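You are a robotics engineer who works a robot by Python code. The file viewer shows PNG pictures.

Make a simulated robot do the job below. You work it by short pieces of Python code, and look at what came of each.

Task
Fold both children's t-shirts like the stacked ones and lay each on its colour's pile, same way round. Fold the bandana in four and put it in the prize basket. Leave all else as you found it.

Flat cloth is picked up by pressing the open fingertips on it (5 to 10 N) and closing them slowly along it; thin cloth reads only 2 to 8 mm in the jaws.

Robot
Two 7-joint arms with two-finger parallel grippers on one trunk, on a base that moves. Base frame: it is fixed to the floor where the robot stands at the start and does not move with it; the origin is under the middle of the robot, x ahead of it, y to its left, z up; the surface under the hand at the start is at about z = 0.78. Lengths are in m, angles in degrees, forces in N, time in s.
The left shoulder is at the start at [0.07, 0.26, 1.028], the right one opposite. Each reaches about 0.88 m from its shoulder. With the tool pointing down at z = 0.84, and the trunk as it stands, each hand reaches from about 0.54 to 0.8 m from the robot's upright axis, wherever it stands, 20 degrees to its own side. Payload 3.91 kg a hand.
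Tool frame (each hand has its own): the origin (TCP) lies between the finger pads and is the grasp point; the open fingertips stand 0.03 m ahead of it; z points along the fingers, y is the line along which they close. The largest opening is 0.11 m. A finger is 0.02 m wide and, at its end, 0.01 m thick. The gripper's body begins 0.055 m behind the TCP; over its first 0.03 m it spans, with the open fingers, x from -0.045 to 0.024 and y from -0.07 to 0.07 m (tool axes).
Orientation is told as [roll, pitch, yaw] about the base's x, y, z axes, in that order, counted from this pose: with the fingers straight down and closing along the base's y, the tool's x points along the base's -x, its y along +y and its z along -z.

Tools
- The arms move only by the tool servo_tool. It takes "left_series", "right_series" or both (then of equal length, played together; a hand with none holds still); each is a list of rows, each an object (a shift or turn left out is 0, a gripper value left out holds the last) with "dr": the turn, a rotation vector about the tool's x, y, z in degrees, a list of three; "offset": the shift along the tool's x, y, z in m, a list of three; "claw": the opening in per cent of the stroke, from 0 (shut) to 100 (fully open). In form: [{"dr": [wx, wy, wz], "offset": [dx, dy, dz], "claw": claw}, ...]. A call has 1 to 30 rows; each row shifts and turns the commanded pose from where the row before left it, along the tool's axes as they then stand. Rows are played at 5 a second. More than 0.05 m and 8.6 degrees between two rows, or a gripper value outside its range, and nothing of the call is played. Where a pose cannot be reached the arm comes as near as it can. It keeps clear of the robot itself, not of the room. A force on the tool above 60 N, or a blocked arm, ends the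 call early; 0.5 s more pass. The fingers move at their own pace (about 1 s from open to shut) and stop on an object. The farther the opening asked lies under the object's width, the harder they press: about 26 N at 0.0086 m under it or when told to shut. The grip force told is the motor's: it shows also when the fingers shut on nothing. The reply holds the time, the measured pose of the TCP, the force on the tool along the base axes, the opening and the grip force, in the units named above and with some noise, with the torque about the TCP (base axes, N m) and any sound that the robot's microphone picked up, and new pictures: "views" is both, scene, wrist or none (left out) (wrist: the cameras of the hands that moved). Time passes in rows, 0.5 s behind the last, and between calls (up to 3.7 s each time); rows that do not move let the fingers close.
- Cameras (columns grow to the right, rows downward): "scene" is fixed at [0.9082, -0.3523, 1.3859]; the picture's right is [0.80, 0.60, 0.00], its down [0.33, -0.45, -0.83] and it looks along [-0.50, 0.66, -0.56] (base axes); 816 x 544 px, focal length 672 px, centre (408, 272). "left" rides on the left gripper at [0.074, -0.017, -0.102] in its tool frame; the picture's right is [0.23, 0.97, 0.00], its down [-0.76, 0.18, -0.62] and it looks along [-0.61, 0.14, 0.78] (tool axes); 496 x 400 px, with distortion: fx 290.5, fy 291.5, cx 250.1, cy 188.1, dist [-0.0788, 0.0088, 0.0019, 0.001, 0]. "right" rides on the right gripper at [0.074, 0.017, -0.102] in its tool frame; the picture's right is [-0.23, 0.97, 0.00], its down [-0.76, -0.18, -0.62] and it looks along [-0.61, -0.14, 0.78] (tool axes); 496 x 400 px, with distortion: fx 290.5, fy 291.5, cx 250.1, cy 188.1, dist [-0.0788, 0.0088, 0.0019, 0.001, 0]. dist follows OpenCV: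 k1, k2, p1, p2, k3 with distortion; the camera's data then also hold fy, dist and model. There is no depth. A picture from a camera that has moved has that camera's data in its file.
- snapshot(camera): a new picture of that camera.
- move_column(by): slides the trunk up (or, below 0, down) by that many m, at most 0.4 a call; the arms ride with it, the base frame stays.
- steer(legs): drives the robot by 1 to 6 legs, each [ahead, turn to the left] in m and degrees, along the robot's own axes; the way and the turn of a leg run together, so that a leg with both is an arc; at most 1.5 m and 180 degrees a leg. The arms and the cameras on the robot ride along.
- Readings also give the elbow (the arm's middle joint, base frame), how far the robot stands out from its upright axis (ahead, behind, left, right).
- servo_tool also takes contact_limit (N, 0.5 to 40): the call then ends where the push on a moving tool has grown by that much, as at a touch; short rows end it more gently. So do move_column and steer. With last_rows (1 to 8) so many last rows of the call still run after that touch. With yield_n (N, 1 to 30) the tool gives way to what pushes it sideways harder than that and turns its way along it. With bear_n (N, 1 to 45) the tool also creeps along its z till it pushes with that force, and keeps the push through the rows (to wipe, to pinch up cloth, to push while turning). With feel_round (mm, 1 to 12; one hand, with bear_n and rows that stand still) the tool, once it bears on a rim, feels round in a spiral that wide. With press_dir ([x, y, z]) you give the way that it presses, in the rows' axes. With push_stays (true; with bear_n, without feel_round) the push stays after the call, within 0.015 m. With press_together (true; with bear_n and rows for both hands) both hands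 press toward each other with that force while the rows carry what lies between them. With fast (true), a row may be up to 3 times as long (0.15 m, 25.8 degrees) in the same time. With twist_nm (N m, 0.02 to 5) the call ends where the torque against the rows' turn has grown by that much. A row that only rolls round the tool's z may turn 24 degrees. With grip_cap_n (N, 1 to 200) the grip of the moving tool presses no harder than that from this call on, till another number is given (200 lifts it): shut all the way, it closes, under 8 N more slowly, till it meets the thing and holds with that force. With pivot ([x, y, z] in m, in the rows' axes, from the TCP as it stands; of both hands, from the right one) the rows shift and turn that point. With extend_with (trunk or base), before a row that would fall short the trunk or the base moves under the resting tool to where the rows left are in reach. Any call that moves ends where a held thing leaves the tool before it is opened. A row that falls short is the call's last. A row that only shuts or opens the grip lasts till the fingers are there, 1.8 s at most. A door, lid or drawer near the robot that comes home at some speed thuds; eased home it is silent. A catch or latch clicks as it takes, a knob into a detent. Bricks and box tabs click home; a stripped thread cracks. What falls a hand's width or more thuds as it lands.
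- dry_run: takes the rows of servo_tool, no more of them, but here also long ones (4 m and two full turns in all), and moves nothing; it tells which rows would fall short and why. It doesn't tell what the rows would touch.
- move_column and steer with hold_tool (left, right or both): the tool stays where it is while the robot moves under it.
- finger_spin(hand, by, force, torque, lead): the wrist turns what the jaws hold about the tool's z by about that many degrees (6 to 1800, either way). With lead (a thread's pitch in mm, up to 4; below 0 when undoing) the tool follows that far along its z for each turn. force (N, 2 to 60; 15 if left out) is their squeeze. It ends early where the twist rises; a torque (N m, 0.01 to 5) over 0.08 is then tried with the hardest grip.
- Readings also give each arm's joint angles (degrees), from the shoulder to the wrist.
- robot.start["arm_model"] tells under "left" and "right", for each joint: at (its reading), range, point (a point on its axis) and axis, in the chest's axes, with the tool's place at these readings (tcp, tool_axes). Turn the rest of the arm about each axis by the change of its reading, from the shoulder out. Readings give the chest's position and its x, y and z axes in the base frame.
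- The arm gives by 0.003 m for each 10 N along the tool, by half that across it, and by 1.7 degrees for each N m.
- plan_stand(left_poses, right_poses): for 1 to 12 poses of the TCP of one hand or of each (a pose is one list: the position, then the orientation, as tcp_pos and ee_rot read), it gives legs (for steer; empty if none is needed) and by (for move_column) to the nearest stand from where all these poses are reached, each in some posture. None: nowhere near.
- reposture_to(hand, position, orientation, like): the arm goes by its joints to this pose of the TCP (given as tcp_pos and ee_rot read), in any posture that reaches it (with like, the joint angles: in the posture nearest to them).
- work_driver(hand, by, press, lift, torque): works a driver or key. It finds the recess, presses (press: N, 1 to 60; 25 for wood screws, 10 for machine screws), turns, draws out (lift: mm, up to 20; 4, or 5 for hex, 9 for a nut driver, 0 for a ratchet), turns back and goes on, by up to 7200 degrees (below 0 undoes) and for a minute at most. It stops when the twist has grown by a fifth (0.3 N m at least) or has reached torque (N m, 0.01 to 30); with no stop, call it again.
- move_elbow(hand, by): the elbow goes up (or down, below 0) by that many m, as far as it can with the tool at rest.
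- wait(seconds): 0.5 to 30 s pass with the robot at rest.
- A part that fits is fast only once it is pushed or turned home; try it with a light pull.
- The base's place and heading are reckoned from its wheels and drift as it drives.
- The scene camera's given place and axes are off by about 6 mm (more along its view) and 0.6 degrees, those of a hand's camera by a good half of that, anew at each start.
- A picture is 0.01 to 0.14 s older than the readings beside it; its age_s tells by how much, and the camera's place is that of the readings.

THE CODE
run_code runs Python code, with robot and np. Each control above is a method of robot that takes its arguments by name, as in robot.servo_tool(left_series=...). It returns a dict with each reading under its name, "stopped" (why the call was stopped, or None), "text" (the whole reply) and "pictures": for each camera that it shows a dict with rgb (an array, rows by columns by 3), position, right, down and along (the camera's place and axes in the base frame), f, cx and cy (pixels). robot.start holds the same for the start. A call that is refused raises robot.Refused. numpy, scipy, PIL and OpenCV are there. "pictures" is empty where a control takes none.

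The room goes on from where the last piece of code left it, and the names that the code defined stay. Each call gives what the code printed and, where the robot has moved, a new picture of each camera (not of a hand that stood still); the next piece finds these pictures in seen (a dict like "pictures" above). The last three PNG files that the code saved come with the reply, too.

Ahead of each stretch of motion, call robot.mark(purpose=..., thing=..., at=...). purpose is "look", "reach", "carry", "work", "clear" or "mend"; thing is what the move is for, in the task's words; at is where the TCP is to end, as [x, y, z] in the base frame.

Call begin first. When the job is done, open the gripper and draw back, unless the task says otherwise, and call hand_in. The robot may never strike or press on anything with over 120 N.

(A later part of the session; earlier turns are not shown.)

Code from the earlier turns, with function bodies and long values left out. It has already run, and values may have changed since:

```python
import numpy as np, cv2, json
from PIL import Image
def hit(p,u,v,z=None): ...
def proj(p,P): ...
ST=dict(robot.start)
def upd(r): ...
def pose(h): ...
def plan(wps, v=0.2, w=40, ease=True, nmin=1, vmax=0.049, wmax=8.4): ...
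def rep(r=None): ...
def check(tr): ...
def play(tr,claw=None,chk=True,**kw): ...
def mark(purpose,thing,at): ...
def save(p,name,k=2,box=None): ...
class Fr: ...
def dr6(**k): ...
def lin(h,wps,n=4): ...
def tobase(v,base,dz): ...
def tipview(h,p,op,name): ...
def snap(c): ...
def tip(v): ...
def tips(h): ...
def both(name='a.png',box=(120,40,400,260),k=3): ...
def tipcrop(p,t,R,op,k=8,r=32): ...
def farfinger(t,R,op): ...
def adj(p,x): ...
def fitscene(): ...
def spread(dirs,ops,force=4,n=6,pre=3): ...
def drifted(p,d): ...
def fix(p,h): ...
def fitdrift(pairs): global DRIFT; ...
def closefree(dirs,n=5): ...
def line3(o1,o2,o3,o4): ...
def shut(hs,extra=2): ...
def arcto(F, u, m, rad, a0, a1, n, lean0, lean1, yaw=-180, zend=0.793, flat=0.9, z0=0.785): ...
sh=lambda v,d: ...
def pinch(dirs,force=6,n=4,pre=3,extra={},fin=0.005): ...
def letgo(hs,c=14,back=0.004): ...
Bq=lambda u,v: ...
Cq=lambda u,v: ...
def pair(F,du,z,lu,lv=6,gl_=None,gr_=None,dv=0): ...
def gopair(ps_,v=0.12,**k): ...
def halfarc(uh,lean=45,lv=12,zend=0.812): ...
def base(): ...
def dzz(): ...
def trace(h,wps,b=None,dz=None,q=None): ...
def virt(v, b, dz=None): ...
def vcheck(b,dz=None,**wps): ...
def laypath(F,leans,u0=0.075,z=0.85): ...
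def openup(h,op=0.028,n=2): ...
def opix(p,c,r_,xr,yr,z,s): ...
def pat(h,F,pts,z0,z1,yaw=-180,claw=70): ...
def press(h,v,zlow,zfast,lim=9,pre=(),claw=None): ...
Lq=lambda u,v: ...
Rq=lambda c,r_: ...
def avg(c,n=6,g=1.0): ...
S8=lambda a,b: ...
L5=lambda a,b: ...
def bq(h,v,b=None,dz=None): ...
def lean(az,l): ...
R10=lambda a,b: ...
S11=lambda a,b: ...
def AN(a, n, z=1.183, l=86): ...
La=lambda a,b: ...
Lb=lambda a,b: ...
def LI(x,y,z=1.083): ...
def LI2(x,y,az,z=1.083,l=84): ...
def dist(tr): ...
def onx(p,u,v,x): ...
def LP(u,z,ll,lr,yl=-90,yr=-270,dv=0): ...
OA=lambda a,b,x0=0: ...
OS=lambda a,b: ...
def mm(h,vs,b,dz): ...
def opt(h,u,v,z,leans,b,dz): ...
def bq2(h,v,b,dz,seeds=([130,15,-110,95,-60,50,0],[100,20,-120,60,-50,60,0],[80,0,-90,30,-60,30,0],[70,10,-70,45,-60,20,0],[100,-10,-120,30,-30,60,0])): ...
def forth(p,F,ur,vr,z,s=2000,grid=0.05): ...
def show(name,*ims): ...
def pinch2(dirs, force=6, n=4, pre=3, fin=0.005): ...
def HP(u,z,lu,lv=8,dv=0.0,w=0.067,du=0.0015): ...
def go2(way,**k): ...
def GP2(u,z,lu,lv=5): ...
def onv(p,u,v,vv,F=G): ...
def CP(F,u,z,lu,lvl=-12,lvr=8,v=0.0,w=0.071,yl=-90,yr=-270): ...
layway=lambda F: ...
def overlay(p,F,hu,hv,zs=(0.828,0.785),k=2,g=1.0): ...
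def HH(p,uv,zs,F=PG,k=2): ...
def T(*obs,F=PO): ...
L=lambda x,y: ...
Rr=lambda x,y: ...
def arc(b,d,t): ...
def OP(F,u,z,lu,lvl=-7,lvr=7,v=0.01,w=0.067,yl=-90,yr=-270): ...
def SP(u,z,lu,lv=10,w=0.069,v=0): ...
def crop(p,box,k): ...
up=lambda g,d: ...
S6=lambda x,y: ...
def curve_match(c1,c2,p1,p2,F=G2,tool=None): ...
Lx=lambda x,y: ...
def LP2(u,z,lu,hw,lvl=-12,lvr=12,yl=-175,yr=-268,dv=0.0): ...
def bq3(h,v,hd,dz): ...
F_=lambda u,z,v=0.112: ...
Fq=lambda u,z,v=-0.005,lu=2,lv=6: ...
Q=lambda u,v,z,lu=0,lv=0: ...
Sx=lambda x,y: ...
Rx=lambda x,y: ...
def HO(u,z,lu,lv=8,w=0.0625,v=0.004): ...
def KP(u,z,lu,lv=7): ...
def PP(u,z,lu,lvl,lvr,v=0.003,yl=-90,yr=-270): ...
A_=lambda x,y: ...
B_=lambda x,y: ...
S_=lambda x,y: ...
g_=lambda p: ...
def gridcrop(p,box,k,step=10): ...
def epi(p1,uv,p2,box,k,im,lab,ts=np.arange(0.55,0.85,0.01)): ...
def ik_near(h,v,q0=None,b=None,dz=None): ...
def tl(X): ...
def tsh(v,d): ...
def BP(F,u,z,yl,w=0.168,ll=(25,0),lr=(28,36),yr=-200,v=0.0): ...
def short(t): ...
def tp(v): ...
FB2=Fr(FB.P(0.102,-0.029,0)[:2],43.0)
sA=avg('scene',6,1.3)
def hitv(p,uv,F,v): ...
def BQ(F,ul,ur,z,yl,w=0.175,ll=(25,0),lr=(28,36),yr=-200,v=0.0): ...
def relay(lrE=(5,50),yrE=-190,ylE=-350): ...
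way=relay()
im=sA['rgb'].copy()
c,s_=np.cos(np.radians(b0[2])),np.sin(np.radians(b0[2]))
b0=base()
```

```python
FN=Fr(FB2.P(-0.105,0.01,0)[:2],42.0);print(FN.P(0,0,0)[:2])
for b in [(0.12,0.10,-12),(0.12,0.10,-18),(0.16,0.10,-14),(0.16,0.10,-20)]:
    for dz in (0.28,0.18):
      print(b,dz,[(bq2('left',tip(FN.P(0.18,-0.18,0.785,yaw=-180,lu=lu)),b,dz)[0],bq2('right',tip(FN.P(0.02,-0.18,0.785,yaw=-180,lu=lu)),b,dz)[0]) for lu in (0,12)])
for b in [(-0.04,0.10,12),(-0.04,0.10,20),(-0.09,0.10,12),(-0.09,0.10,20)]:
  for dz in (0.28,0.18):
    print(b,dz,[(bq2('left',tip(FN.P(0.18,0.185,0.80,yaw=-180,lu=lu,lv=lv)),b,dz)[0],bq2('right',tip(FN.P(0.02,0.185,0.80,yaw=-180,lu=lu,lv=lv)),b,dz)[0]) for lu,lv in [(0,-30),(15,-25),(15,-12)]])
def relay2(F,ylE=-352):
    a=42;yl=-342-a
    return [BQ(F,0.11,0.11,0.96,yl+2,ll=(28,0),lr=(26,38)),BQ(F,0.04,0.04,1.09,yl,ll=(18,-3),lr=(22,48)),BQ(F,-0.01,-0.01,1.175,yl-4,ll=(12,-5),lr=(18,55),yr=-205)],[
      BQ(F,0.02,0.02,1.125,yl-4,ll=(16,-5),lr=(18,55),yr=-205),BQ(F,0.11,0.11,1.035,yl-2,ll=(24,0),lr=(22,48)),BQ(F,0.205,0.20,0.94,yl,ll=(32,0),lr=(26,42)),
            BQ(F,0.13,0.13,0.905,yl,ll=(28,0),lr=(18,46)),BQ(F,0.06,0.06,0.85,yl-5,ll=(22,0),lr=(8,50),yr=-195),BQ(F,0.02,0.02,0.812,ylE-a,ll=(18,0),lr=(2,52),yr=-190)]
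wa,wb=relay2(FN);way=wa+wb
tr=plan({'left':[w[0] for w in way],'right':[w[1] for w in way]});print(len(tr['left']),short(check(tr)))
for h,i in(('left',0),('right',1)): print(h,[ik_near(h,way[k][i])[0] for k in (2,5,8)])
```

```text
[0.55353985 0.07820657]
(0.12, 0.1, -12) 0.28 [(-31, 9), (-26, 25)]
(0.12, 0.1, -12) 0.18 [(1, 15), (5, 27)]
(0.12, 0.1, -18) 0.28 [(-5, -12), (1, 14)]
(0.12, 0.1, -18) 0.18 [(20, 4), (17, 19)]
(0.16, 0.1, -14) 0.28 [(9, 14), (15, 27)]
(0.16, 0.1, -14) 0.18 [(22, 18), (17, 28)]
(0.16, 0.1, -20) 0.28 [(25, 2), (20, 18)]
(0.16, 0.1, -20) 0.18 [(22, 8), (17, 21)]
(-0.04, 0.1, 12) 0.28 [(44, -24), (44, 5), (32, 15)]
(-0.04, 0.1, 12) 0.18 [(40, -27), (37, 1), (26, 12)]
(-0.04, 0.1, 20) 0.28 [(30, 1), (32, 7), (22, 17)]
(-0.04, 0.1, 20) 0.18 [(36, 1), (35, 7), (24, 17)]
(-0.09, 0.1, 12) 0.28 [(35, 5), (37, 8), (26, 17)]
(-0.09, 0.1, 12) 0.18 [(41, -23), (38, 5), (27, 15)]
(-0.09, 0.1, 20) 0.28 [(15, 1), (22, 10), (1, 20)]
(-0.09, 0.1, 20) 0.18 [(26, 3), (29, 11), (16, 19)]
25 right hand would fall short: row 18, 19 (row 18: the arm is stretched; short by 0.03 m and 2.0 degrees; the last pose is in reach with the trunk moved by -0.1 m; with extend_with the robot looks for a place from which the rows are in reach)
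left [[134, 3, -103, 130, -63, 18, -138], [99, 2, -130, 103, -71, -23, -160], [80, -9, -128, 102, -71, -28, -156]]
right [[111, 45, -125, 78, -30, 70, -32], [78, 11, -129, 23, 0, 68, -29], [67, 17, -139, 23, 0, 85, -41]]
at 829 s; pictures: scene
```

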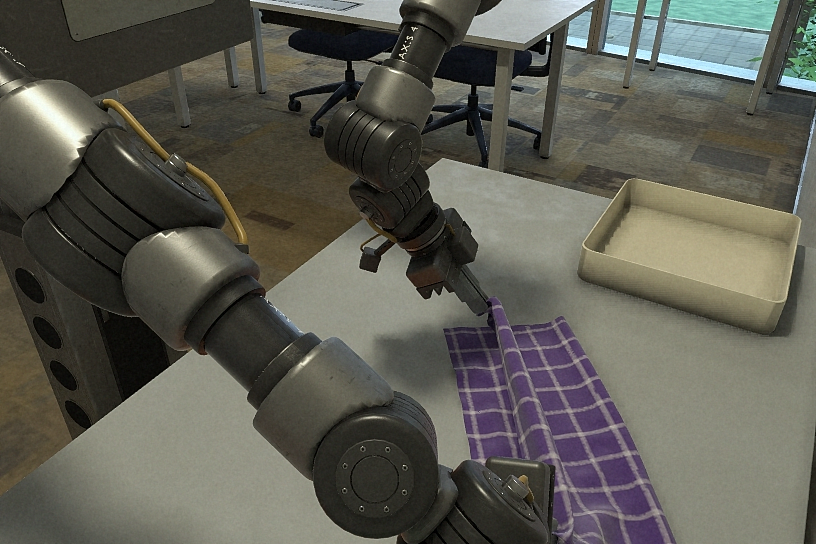

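```python
a=42;yl=-342-a;F=FN
wa=[BQ(F,0.11,0.11,0.96,yl+2,w=0.174,ll=(28,0),lr=(26,36)),BQ(F,0.04,0.04,1.09,yl,ll=(18,-3),lr=(20,46)),BQ(F,-0.012,-0.012,1.18,yl-6,w=0.176,ll=(12,-8),lr=(10,58),yr=-215)]
wb=[BQ(F,0.02,0.02,1.125,yl-6,w=0.176,ll=(16,-8),lr=(14,55),yr=-212),BQ(F,0.11,0.11,1.035,yl-4,w=0.176,ll=(24,-4),lr=(26,44),yr=-205),BQ(F,0.205,0.20,0.94,yl,w=0.176,ll=(32,0),lr=(36,32)),
    BQ(F,0.13,0.13,0.905,yl,w=0.176,ll=(28,0),lr=(24,40)),BQ(F,0.06,0.06,0.85,yl-5,w=0.176,ll=(22,0),lr=(12,45),yr=-195),BQ(F,0.02,0.02,0.80,-352-a,w=0.176,ll=(18,0),lr=(6,46),yr=-190)]
way=wa+wb
tr=plan({'left':[w[0] for w in way],'right':[w[1] for w in way]});t=check(tr);print(len(tr['left']),short(t))
if 'every row' in t:
    mark('mend','bandana',wa[-1][1])
    r=go2(wa,v=0.14,w=30);rep(r)
    sA=avg('scene',4,1.3);rA=avg('right',4,1.2);lA=avg('left',4,1.2)
    show('a.png',crop(rA,(0,0,496,400),2),crop(lA,(0,0,496,400),2))
```

```text
37 right hand would fall short: row 29, 30 (row 29: the arm is stretched; short by 0.026 m and 3.0 degrees; the last pose is in reach with the trunk moved by -0.15 m; with extend_with the robot looks for a place from which the rows are in reach)
at 829 s; pictures: scene
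```

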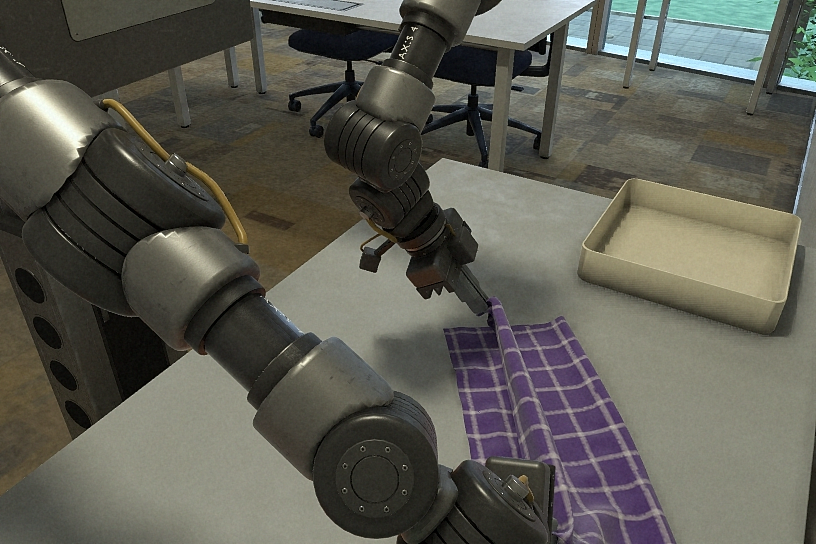

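```python
mark('mend','bandana',wa[-1][1])
r=go2(wa,v=0.14,w=30);rep(r)
sA=avg('scene',4,1.3);rA=avg('right',4,1.2);lA=avg('left',4,1.2)
show('a.png',crop(rA,(0,0,496,400),2),crop(lA,(0,0,496,400),2))
```

```text
left [   0.42     0.2      1.21  -348.127   14.392    2.026] F [1.2, -1.7, 0.6] op 0.0015 g 25.7 q [133.9, 5.1, -100.4, 132.8, -64.0, 16.0, -138.9]
right [   0.678   -0.083    1.195 -172.915  -31.975   49.788] F [-0.6, 2.3, -1.7] op 0.002 g 25.8 q [111.0, 38.3, -128.6, 68.4, -38.0, 81.9, -27.7]
t 832.4 base [0.0632, 0.0907, 9.5] chest [0.0637, 0.0908, 1.3093] stopped None
  > left joints allow a turn about the tool's z of: [30.0, -310.0]
  > right joints allow a turn about the tool's z of: [250.0, -190.0]
at 835 s; pictures: scene, right, left, a.png
```

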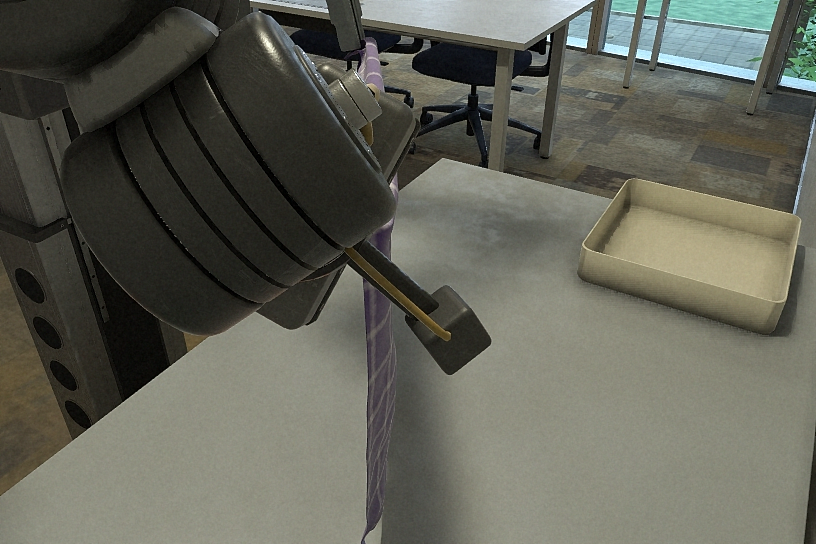

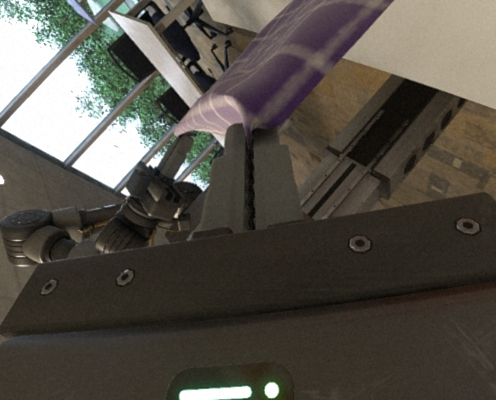

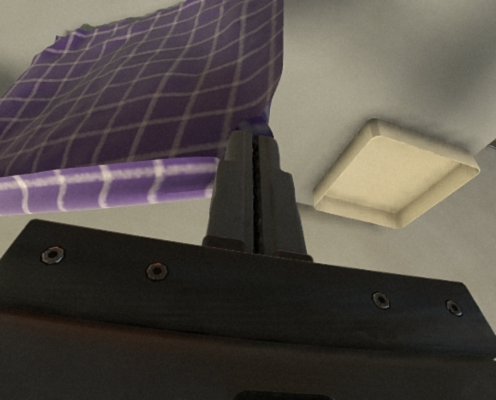

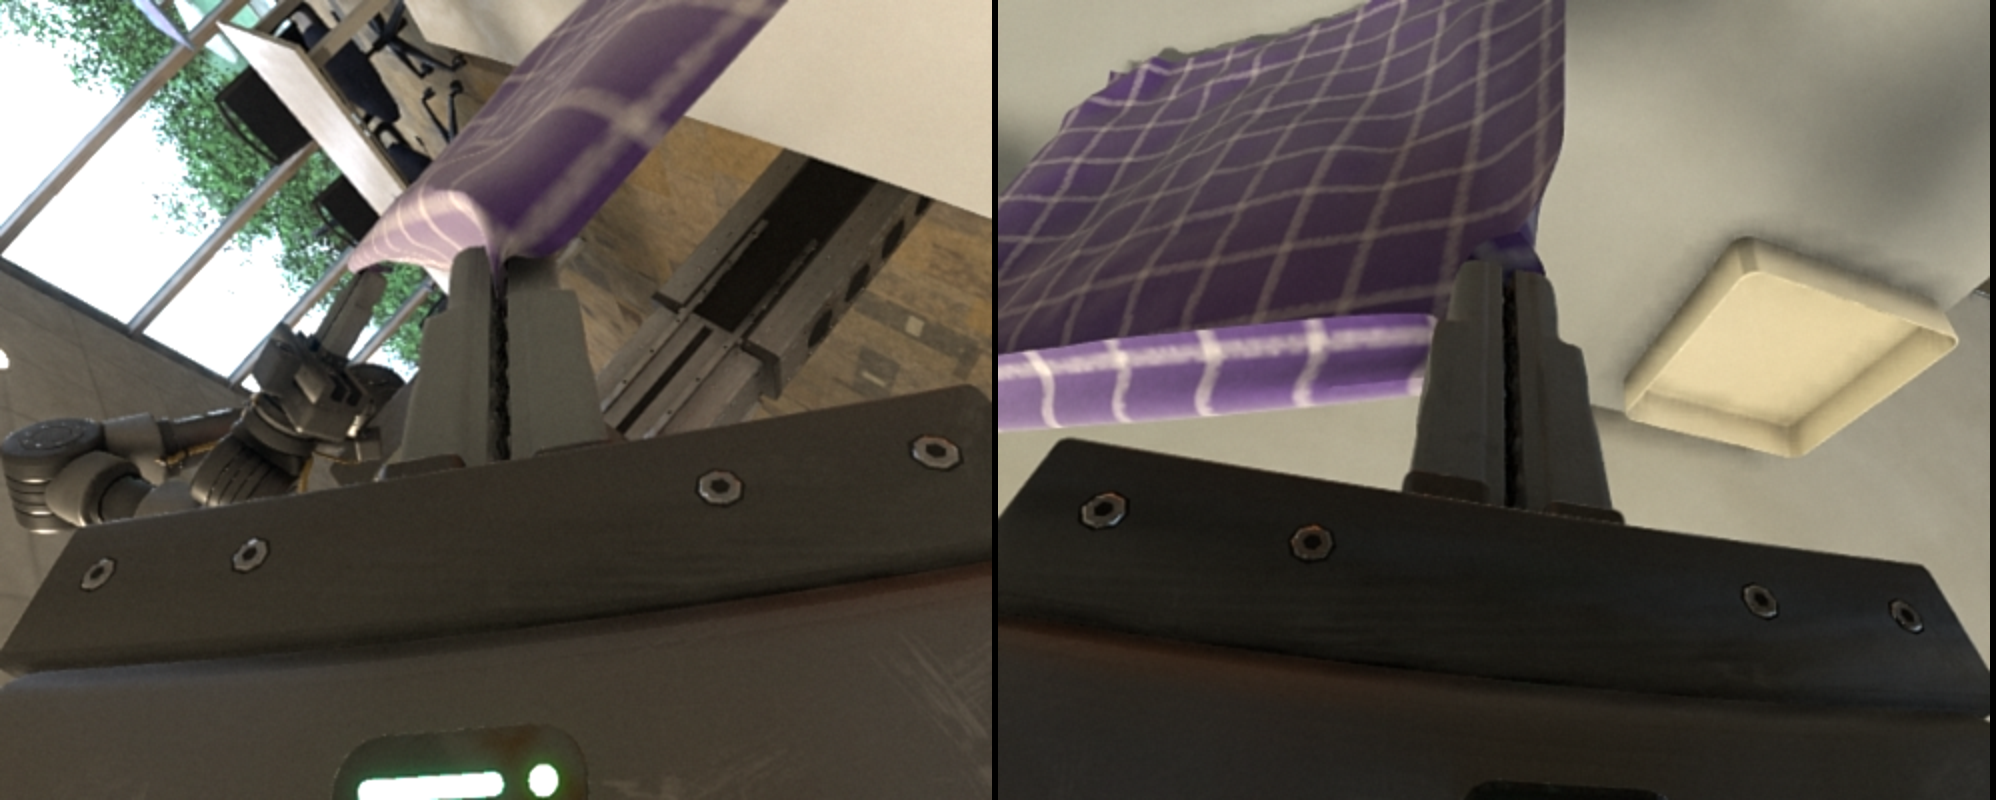

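```python
wb=[BQ(F,0.022,0.022,1.128,yl-6,w=0.175,ll=(16,-8),lr=(14,55),yr=-212),BQ(F,0.112,0.112,1.037,yl-4,w=0.175,ll=(24,-4),lr=(26,44),yr=-205),BQ(F,0.20,0.195,0.948,yl,w=0.175,ll=(32,0),lr=(36,32))]
mark('work','bandana',wb[-1][1])
r=go2(wb,v=0.11,w=30);rep(r)
sA=avg('scene',4,1.3);rA=avg('right',4,1.2);lA=avg('left',4,1.2)
show('a.png',crop(rA,(0,0,496,400),2),crop(lA,(0,0,496,400),2))
show('b.png',forth(sA,F,(-0.08,0.28),(-0.27,0.27),0.783,1700,0.05),forth(rA,F,(-0.08,0.28),(-0.27,0.27),0.783,1700,0.05))
```

```text
left [   0.572    0.332    0.972 -341.849   23.711   21.321] F [1.9, -2.5, 1.3] op 0.0015 g 26.0 q [102.0, 0.3, -133.4, 104.8, -68.1, -21.3, -157.0]
right [   0.814    0.056    0.969 -157.707    5.526   47.879] F [-0.4, 2.0, -1.0] op 0.002 g 25.9 q [82.0, 19.3, -120.3, 43.3, -12.3, 43.4, -45.6]
t 838.6 base [0.0633, 0.0907, 9.5] chest [0.0633, 0.0907, 1.3094] stopped None
  > left joints allow a turn about the tool's z of: [20.0, -330.0]
  > right joints allow a turn about the tool's z of: [260.0, -150.0]
at 839 s; pictures: scene, right, left, a.png, b.png
```

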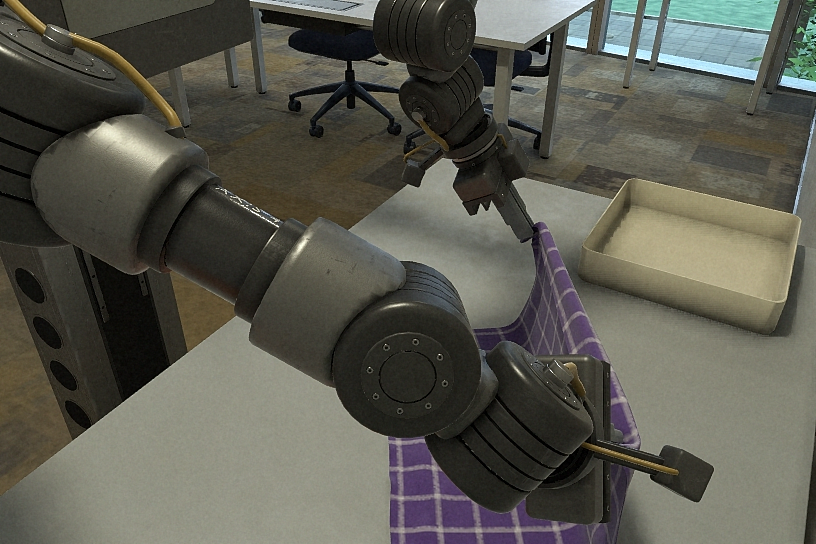

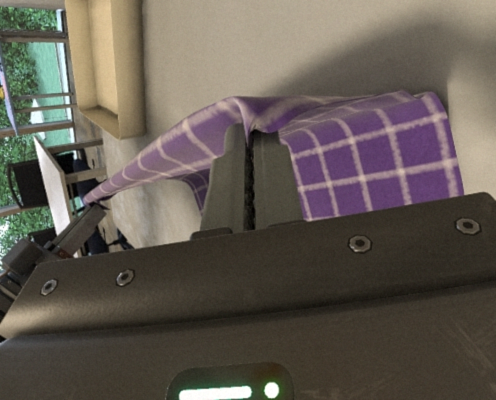

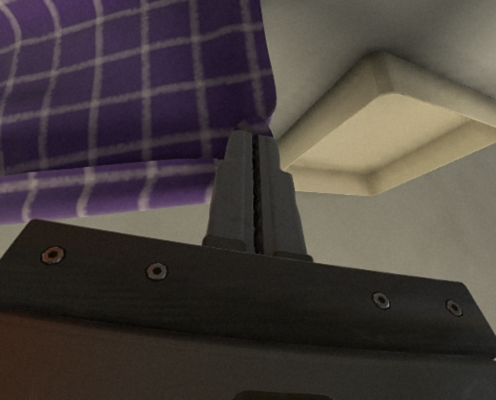

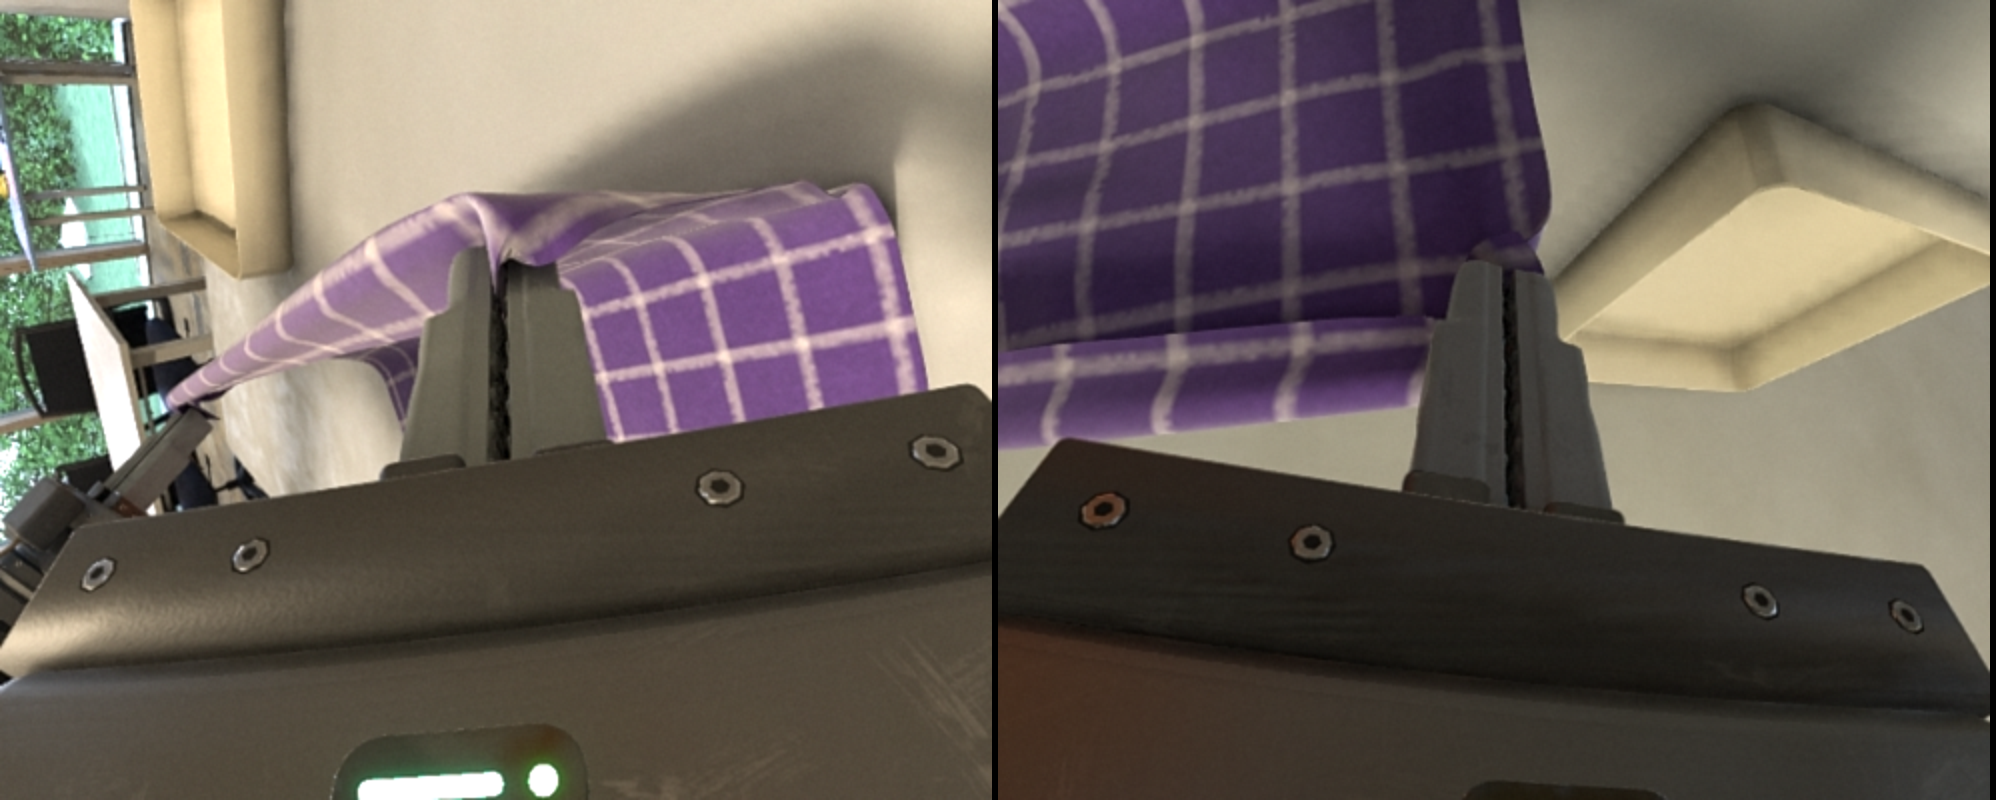

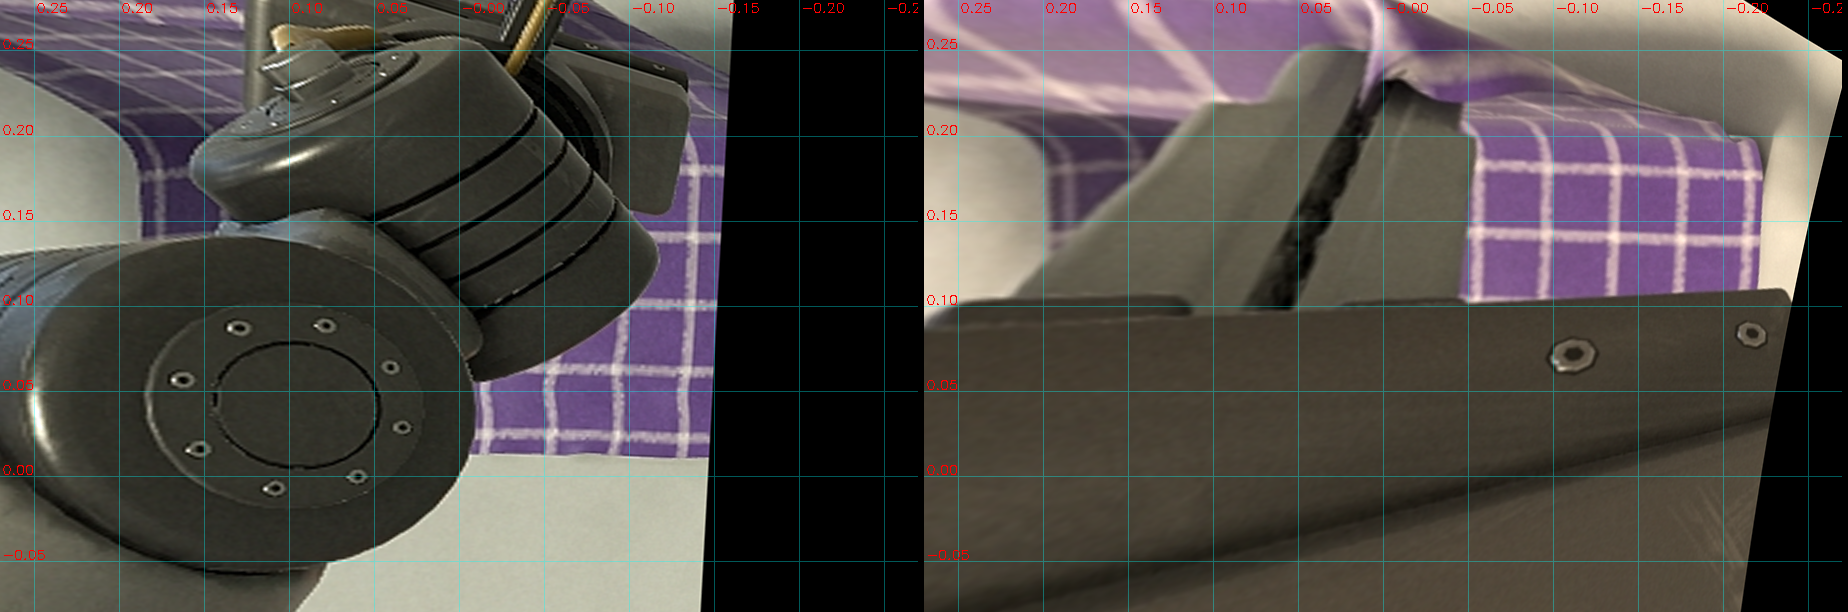

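```python
FN2=Fr(FN.P(0.012,-0.017,0)[:2],41.5);F=FN2;a=41.5;yl=-342-a
wc=[BQ(F,0.165,0.162,0.928,yl,w=0.174,ll=(30,0),lr=(32,35),v=0.012),BQ(F,0.11,0.11,0.89,yl-2,w=0.174,ll=(27,0),lr=(26,38),v=0.004),BQ(F,0.045,0.045,0.845,yl-7,w=0.174,ll=(22,0),lr=(16,42),yr=-195)]
mark('work','bandana',wc[-1][1])
r=go2(wc,v=0.08,w=30);rep(r)
sA=avg('scene',4,1.3);rA=avg('right',4,1.2);lA=avg('left',4,1.2)
show('a.png',crop(rA,(0,0,496,400),2),crop(lA,(0,0,496,400),2))
show('b.png',forth(sA,F,(-0.08,0.28),(-0.27,0.27),0.787,1700,0.05),forth(rA,F,(-0.08,0.28),(-0.27,0.27),0.785,1700,0.05))
```

```text
left [   0.484    0.226    0.873 -349.      16.361   14.474] F [0.5, -0.9, 0.8] op 0.0015 g 25.5 q [87.1, -10.1, -130.3, 101.9, -69.6, -23.3, -153.9]
right [   0.73    -0.047    0.866 -153.873  -15.464   42.105] F [0.4, 0.8, -1.0] op 0.002 g 25.9 q [73.8, 20.9, -132.5, 34.1, -10.4, 65.9, -48.7]
t 842.2 base [0.0633, 0.0907, 9.5] chest [0.0633, 0.0905, 1.3091] stopped None
  > left joints allow a turn about the tool's z of: [20.0, -330.0]
  > right joints allow a turn about the tool's z of: [240.0, -160.0]
at 842 s; pictures: scene, right, left, a.png, b.png
```

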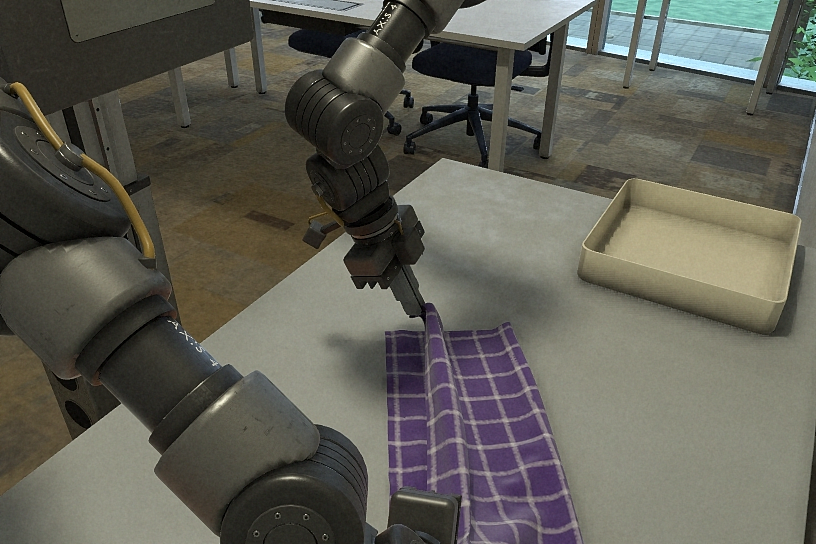

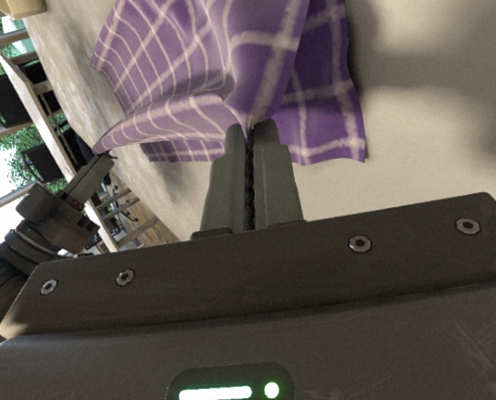

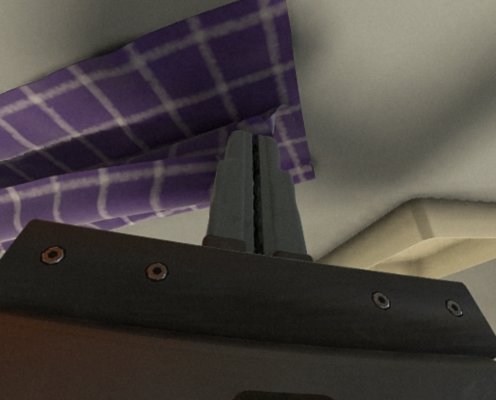

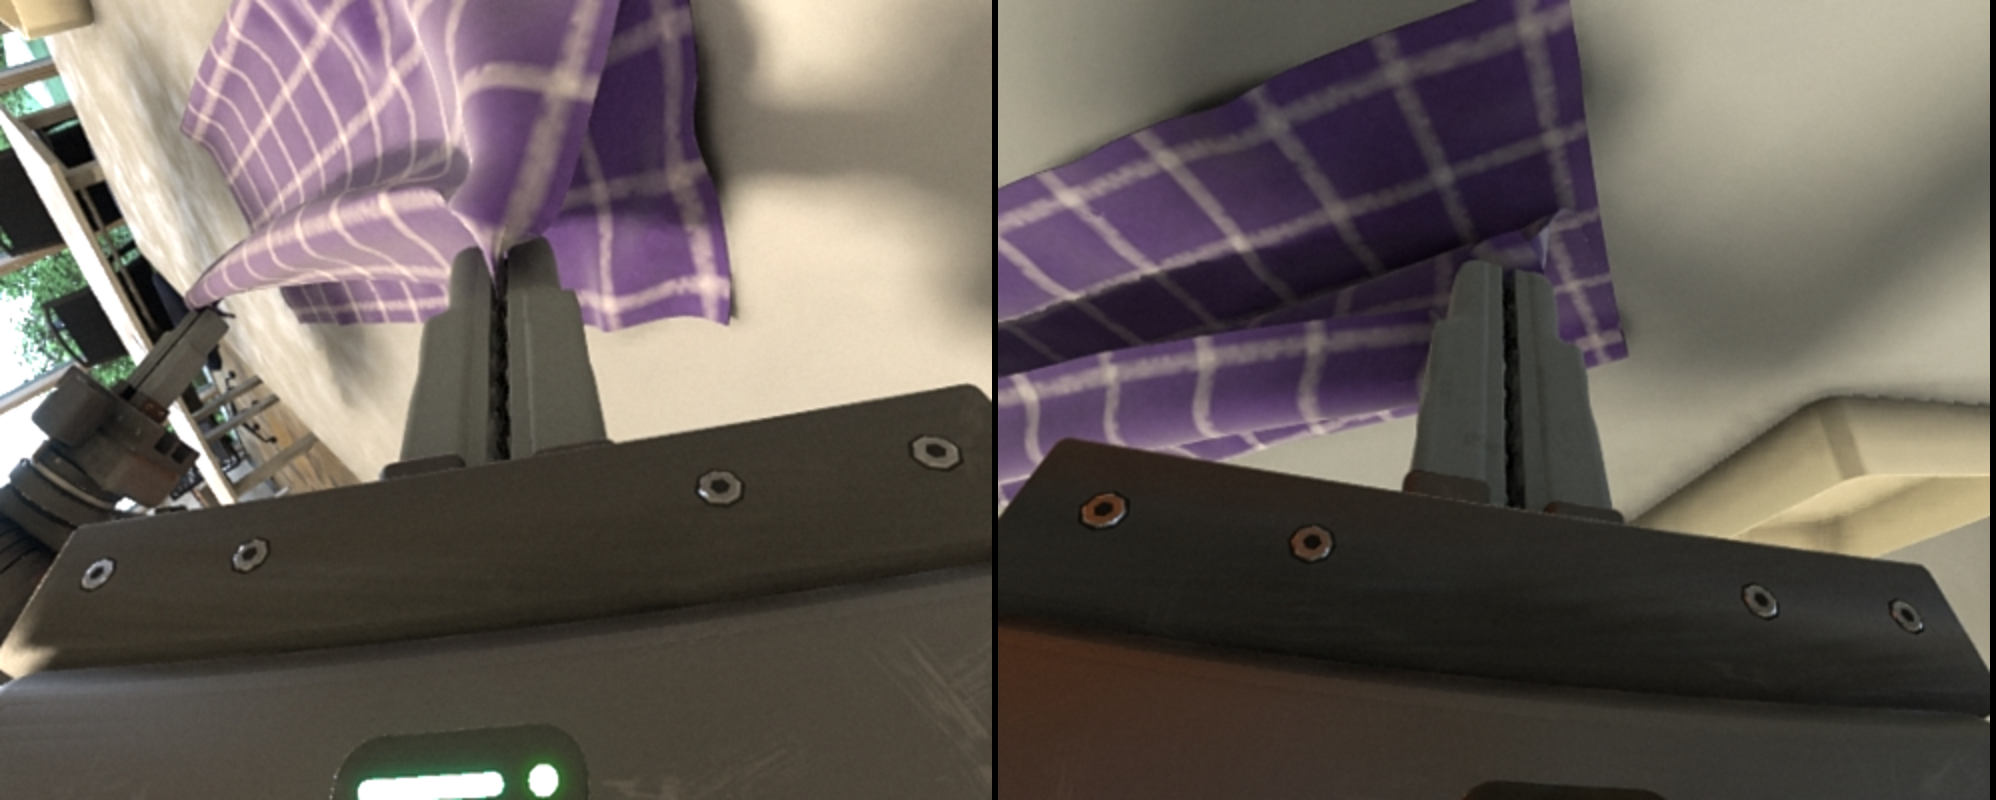

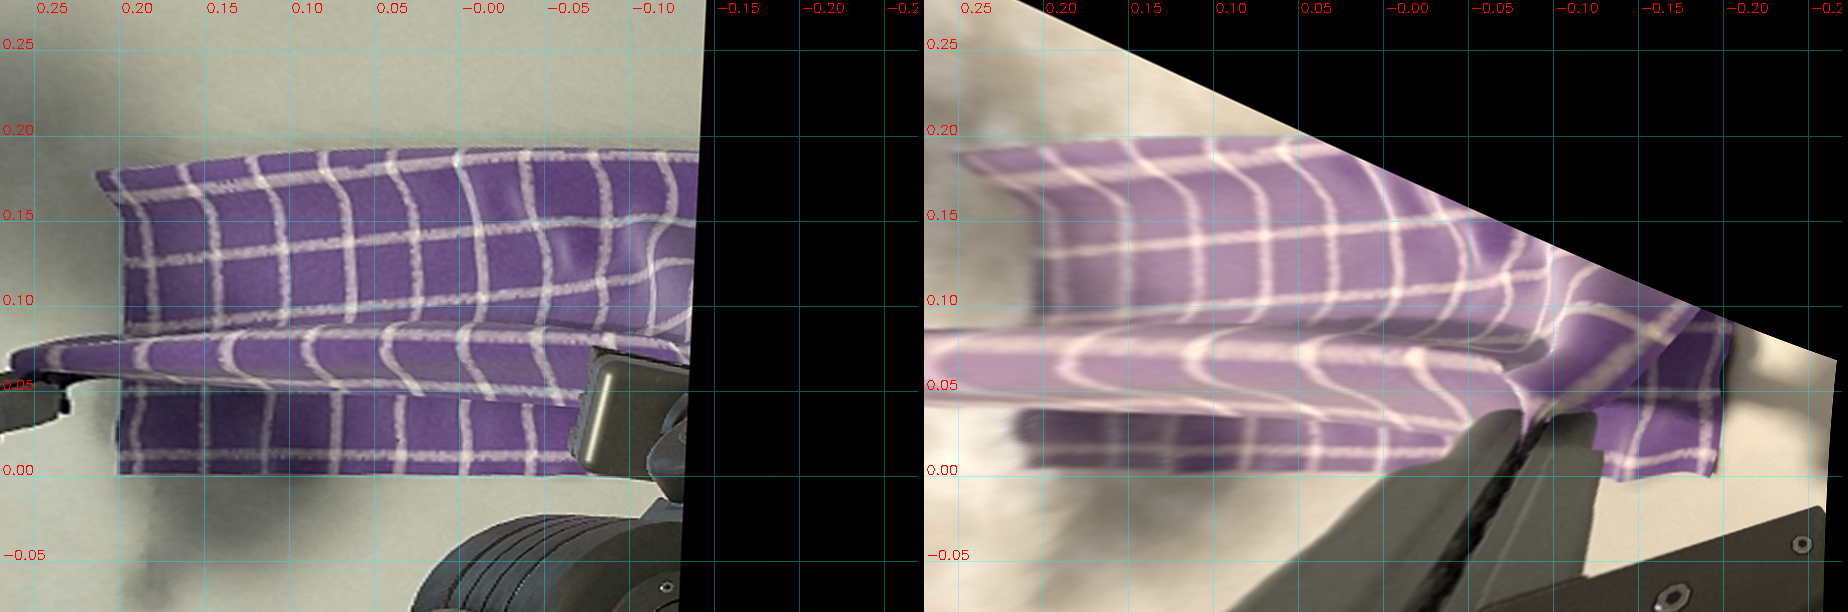

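```python
mark('work','bandana',pose('right')[0])
r=upd(robot.move_column(by=-0.10,hold_tool='both'));rep(r)
wd=[BQ(F,0.12,0.115,0.90,yl-2,w=0.174,ll=(26,0),lr=(24,38)),BQ(F,0.19,0.18,0.928,yl,w=0.174,ll=(30,0),lr=(30,36)),BQ(F,0.232,0.212,0.913,yl,w=0.174,ll=(34,0),lr=(34,34)),
    BQ(F,0.175,0.165,0.895,yl,w=0.174,ll=(30,0),lr=(28,37)),BQ(F,0.11,0.105,0.858,yl-4,w=0.174,ll=(25,0),lr=(18,42),yr=-195),BQ(F,0.045,0.045,0.826,yl-12,w=0.174,ll=(20,0),lr=(8,46),yr=-190)]
tr=plan({'left':[w[0] for w in wd],'right':[w[1] for w in wd]},v=0.09,w=30);t=check(tr);print(len(tr['left']),short(t))
if 'every row' in t:
    mark('mend','bandana',wd[-1][1])
    r=play(tr,chk=False);rep(r)
    sA=avg('scene',4,1.3);rA=avg('right',4,1.2);lA=avg('left',4,1.2)
    show('a.png',crop(rA,(0,0,496,400),2),crop(lA,(0,0,496,400),2))
    show('b.png',forth(sA,F,(-0.08,0.28),(-0.27,0.27),0.787,1700,0.05),forth(rA,F,(-0.08,0.28),(-0.27,0.27),0.785,1700,0.05))
```

```text
left [   0.484    0.226    0.874 -349.      16.361   14.474] F [0.6, -0.9, 0.6] op 0.0015 g 26.2 q [99.5, -8.0, -121.9, 113.5, -75.1, -14.4, -147.9]
right [   0.73    -0.047    0.867 -153.873  -15.464   42.105] F [0.4, 0.8, -1.2] op 0.002 g 25.5 q [88.9, 28.6, -132.7, 55.5, -17.0, 59.4, -47.2]
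t 844.7 base [0.0633, 0.0907, 9.5] chest [0.0633, 0.0909, 1.2104] stopped None
24 every row is in reach
left [   0.484    0.226    0.854 -353.982   14.894   13.413] F [0.6, -0.7, 0.3] op 0.0015 g 26.1 q [99.5, -8.6, -125.9, 111.7, -69.3, -14.2, -154.9]
right [   0.734   -0.045    0.846 -148.243  -24.779   39.82 ] F [0.5, 1.1, -0.9] op 0.002 g 26.3 q [82.4, 19.5, -138.3, 35.2, -12.8, 78.1, -47.7]
t 850.0 base [0.0633, 0.0907, 9.5] chest [0.0634, 0.0906, 1.2078] stopped None
  > left joints allow a turn about the tool's z of: [20.0, -330.0]
  > right joints allow a turn about the tool's z of: [240.0, -170.0]
at 850 s; pictures: scene, right, left, a.png, b.png
```

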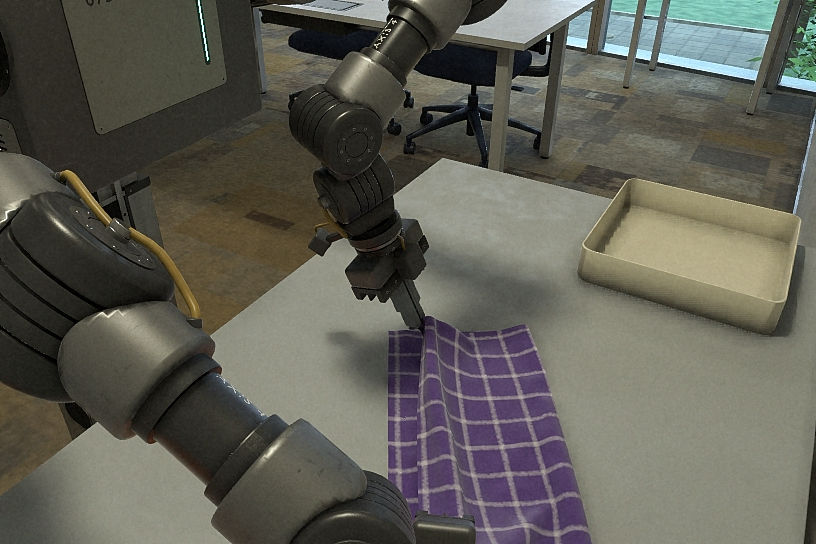

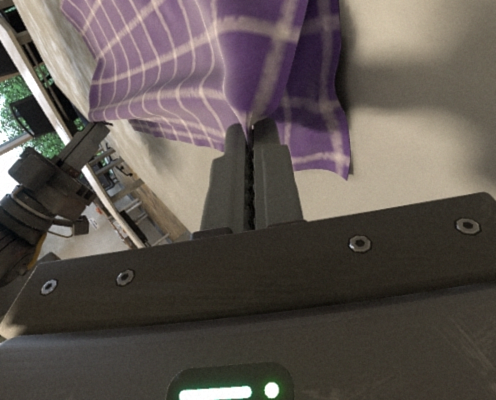

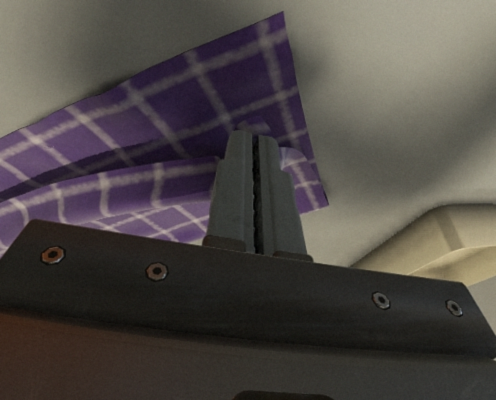

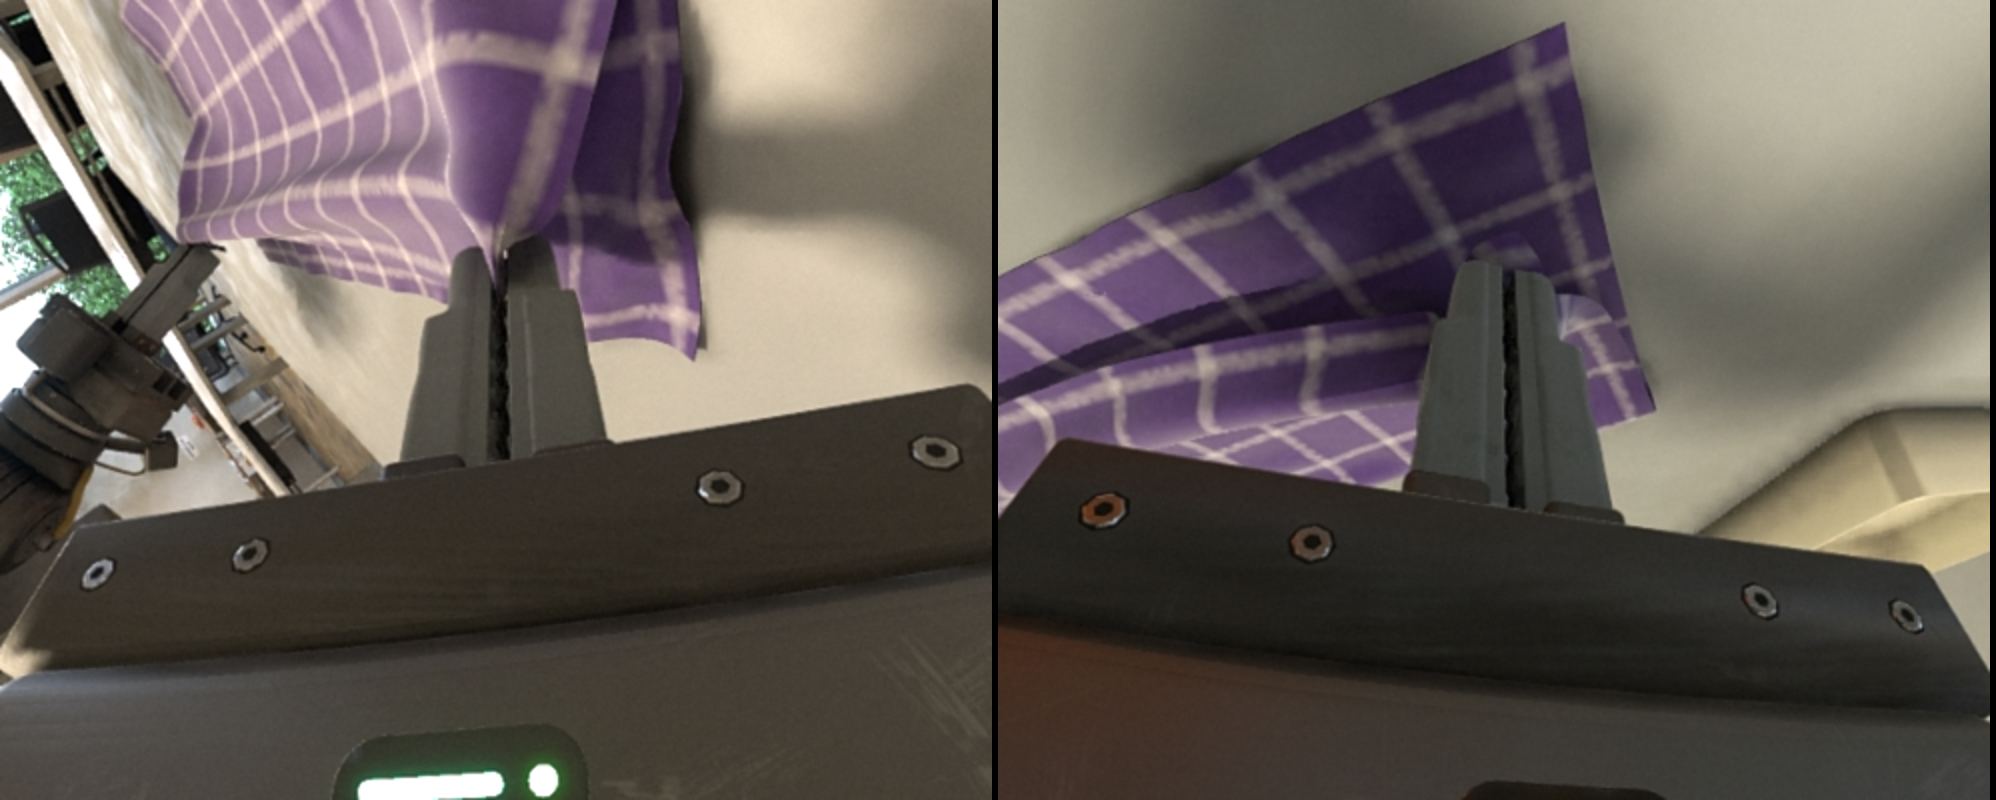

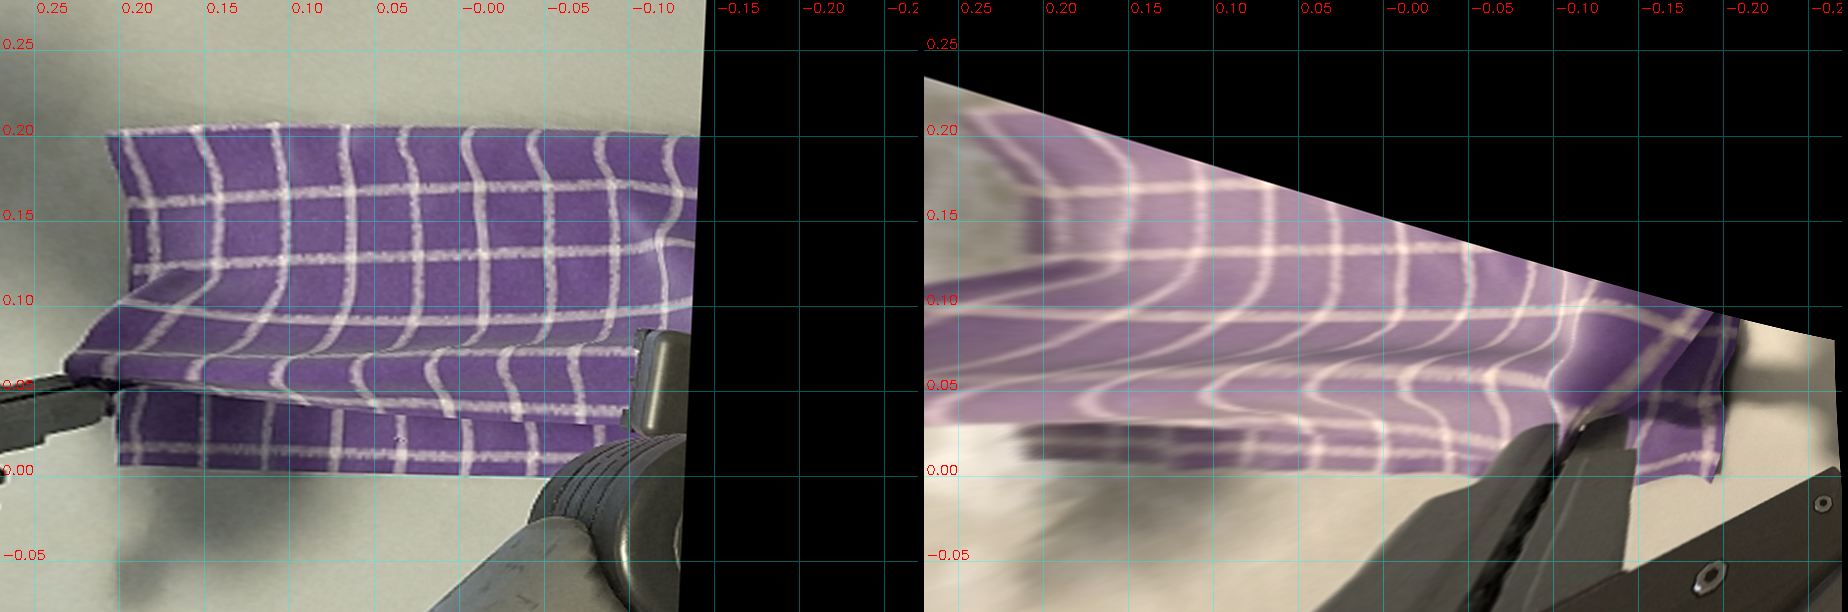

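```python
we=[BQ(F,0.022,0.026,0.812,-360-a,w=0.175,ll=(18,-2),lr=(6,43),yr=-186,v=0.002),(tip(F.P(0.010,0.178,0.792,yaw=-364-a,lu=16,lv=-4)),tip(F.P(0.018,-0.172,0.798,yaw=-183,lu=5,lv=40)))]
mark('work','bandana',we[-1][1])
r=go2(we,v=0.05,w=25);rep(r)
sA=avg('scene',4,1.3);rA=avg('right',4,1.2);lA=avg('left',4,1.4)
show('a.png',crop(rA,(0,0,496,400),2),crop(lA,(0,0,496,400),2))
show('b.png',forth(sA,F,(-0.08,0.28),(-0.27,0.27),0.787,1700,0.05),crop(sA,(340,280,480,420),5))
```

```text
left [   0.456    0.211    0.82  -364.097   14.743    7.685] F [0.3, -0.6, 0.5] op 0.0015 g 25.8 q [94.9, -8.5, -127.6, 114.6, -65.3, -21.7, -162.3]
right [   0.713   -0.06     0.822 -141.543  -22.892   33.372] F [0.7, 0.8, -0.9] op 0.002 g 25.8 q [86.4, 21.9, -143.9, 47.9, -12.3, 67.0, -54.0]
t 852.0 base [0.0633, 0.0907, 9.5] chest [0.0635, 0.091, 1.2078] stopped None
  > left joints allow a turn about the tool's z of: [10.0, -330.0]
  > right joints allow a turn about the tool's z of: [270.0, -120.0]
at 852 s; pictures: scene, right, left, a.png, b.png
```

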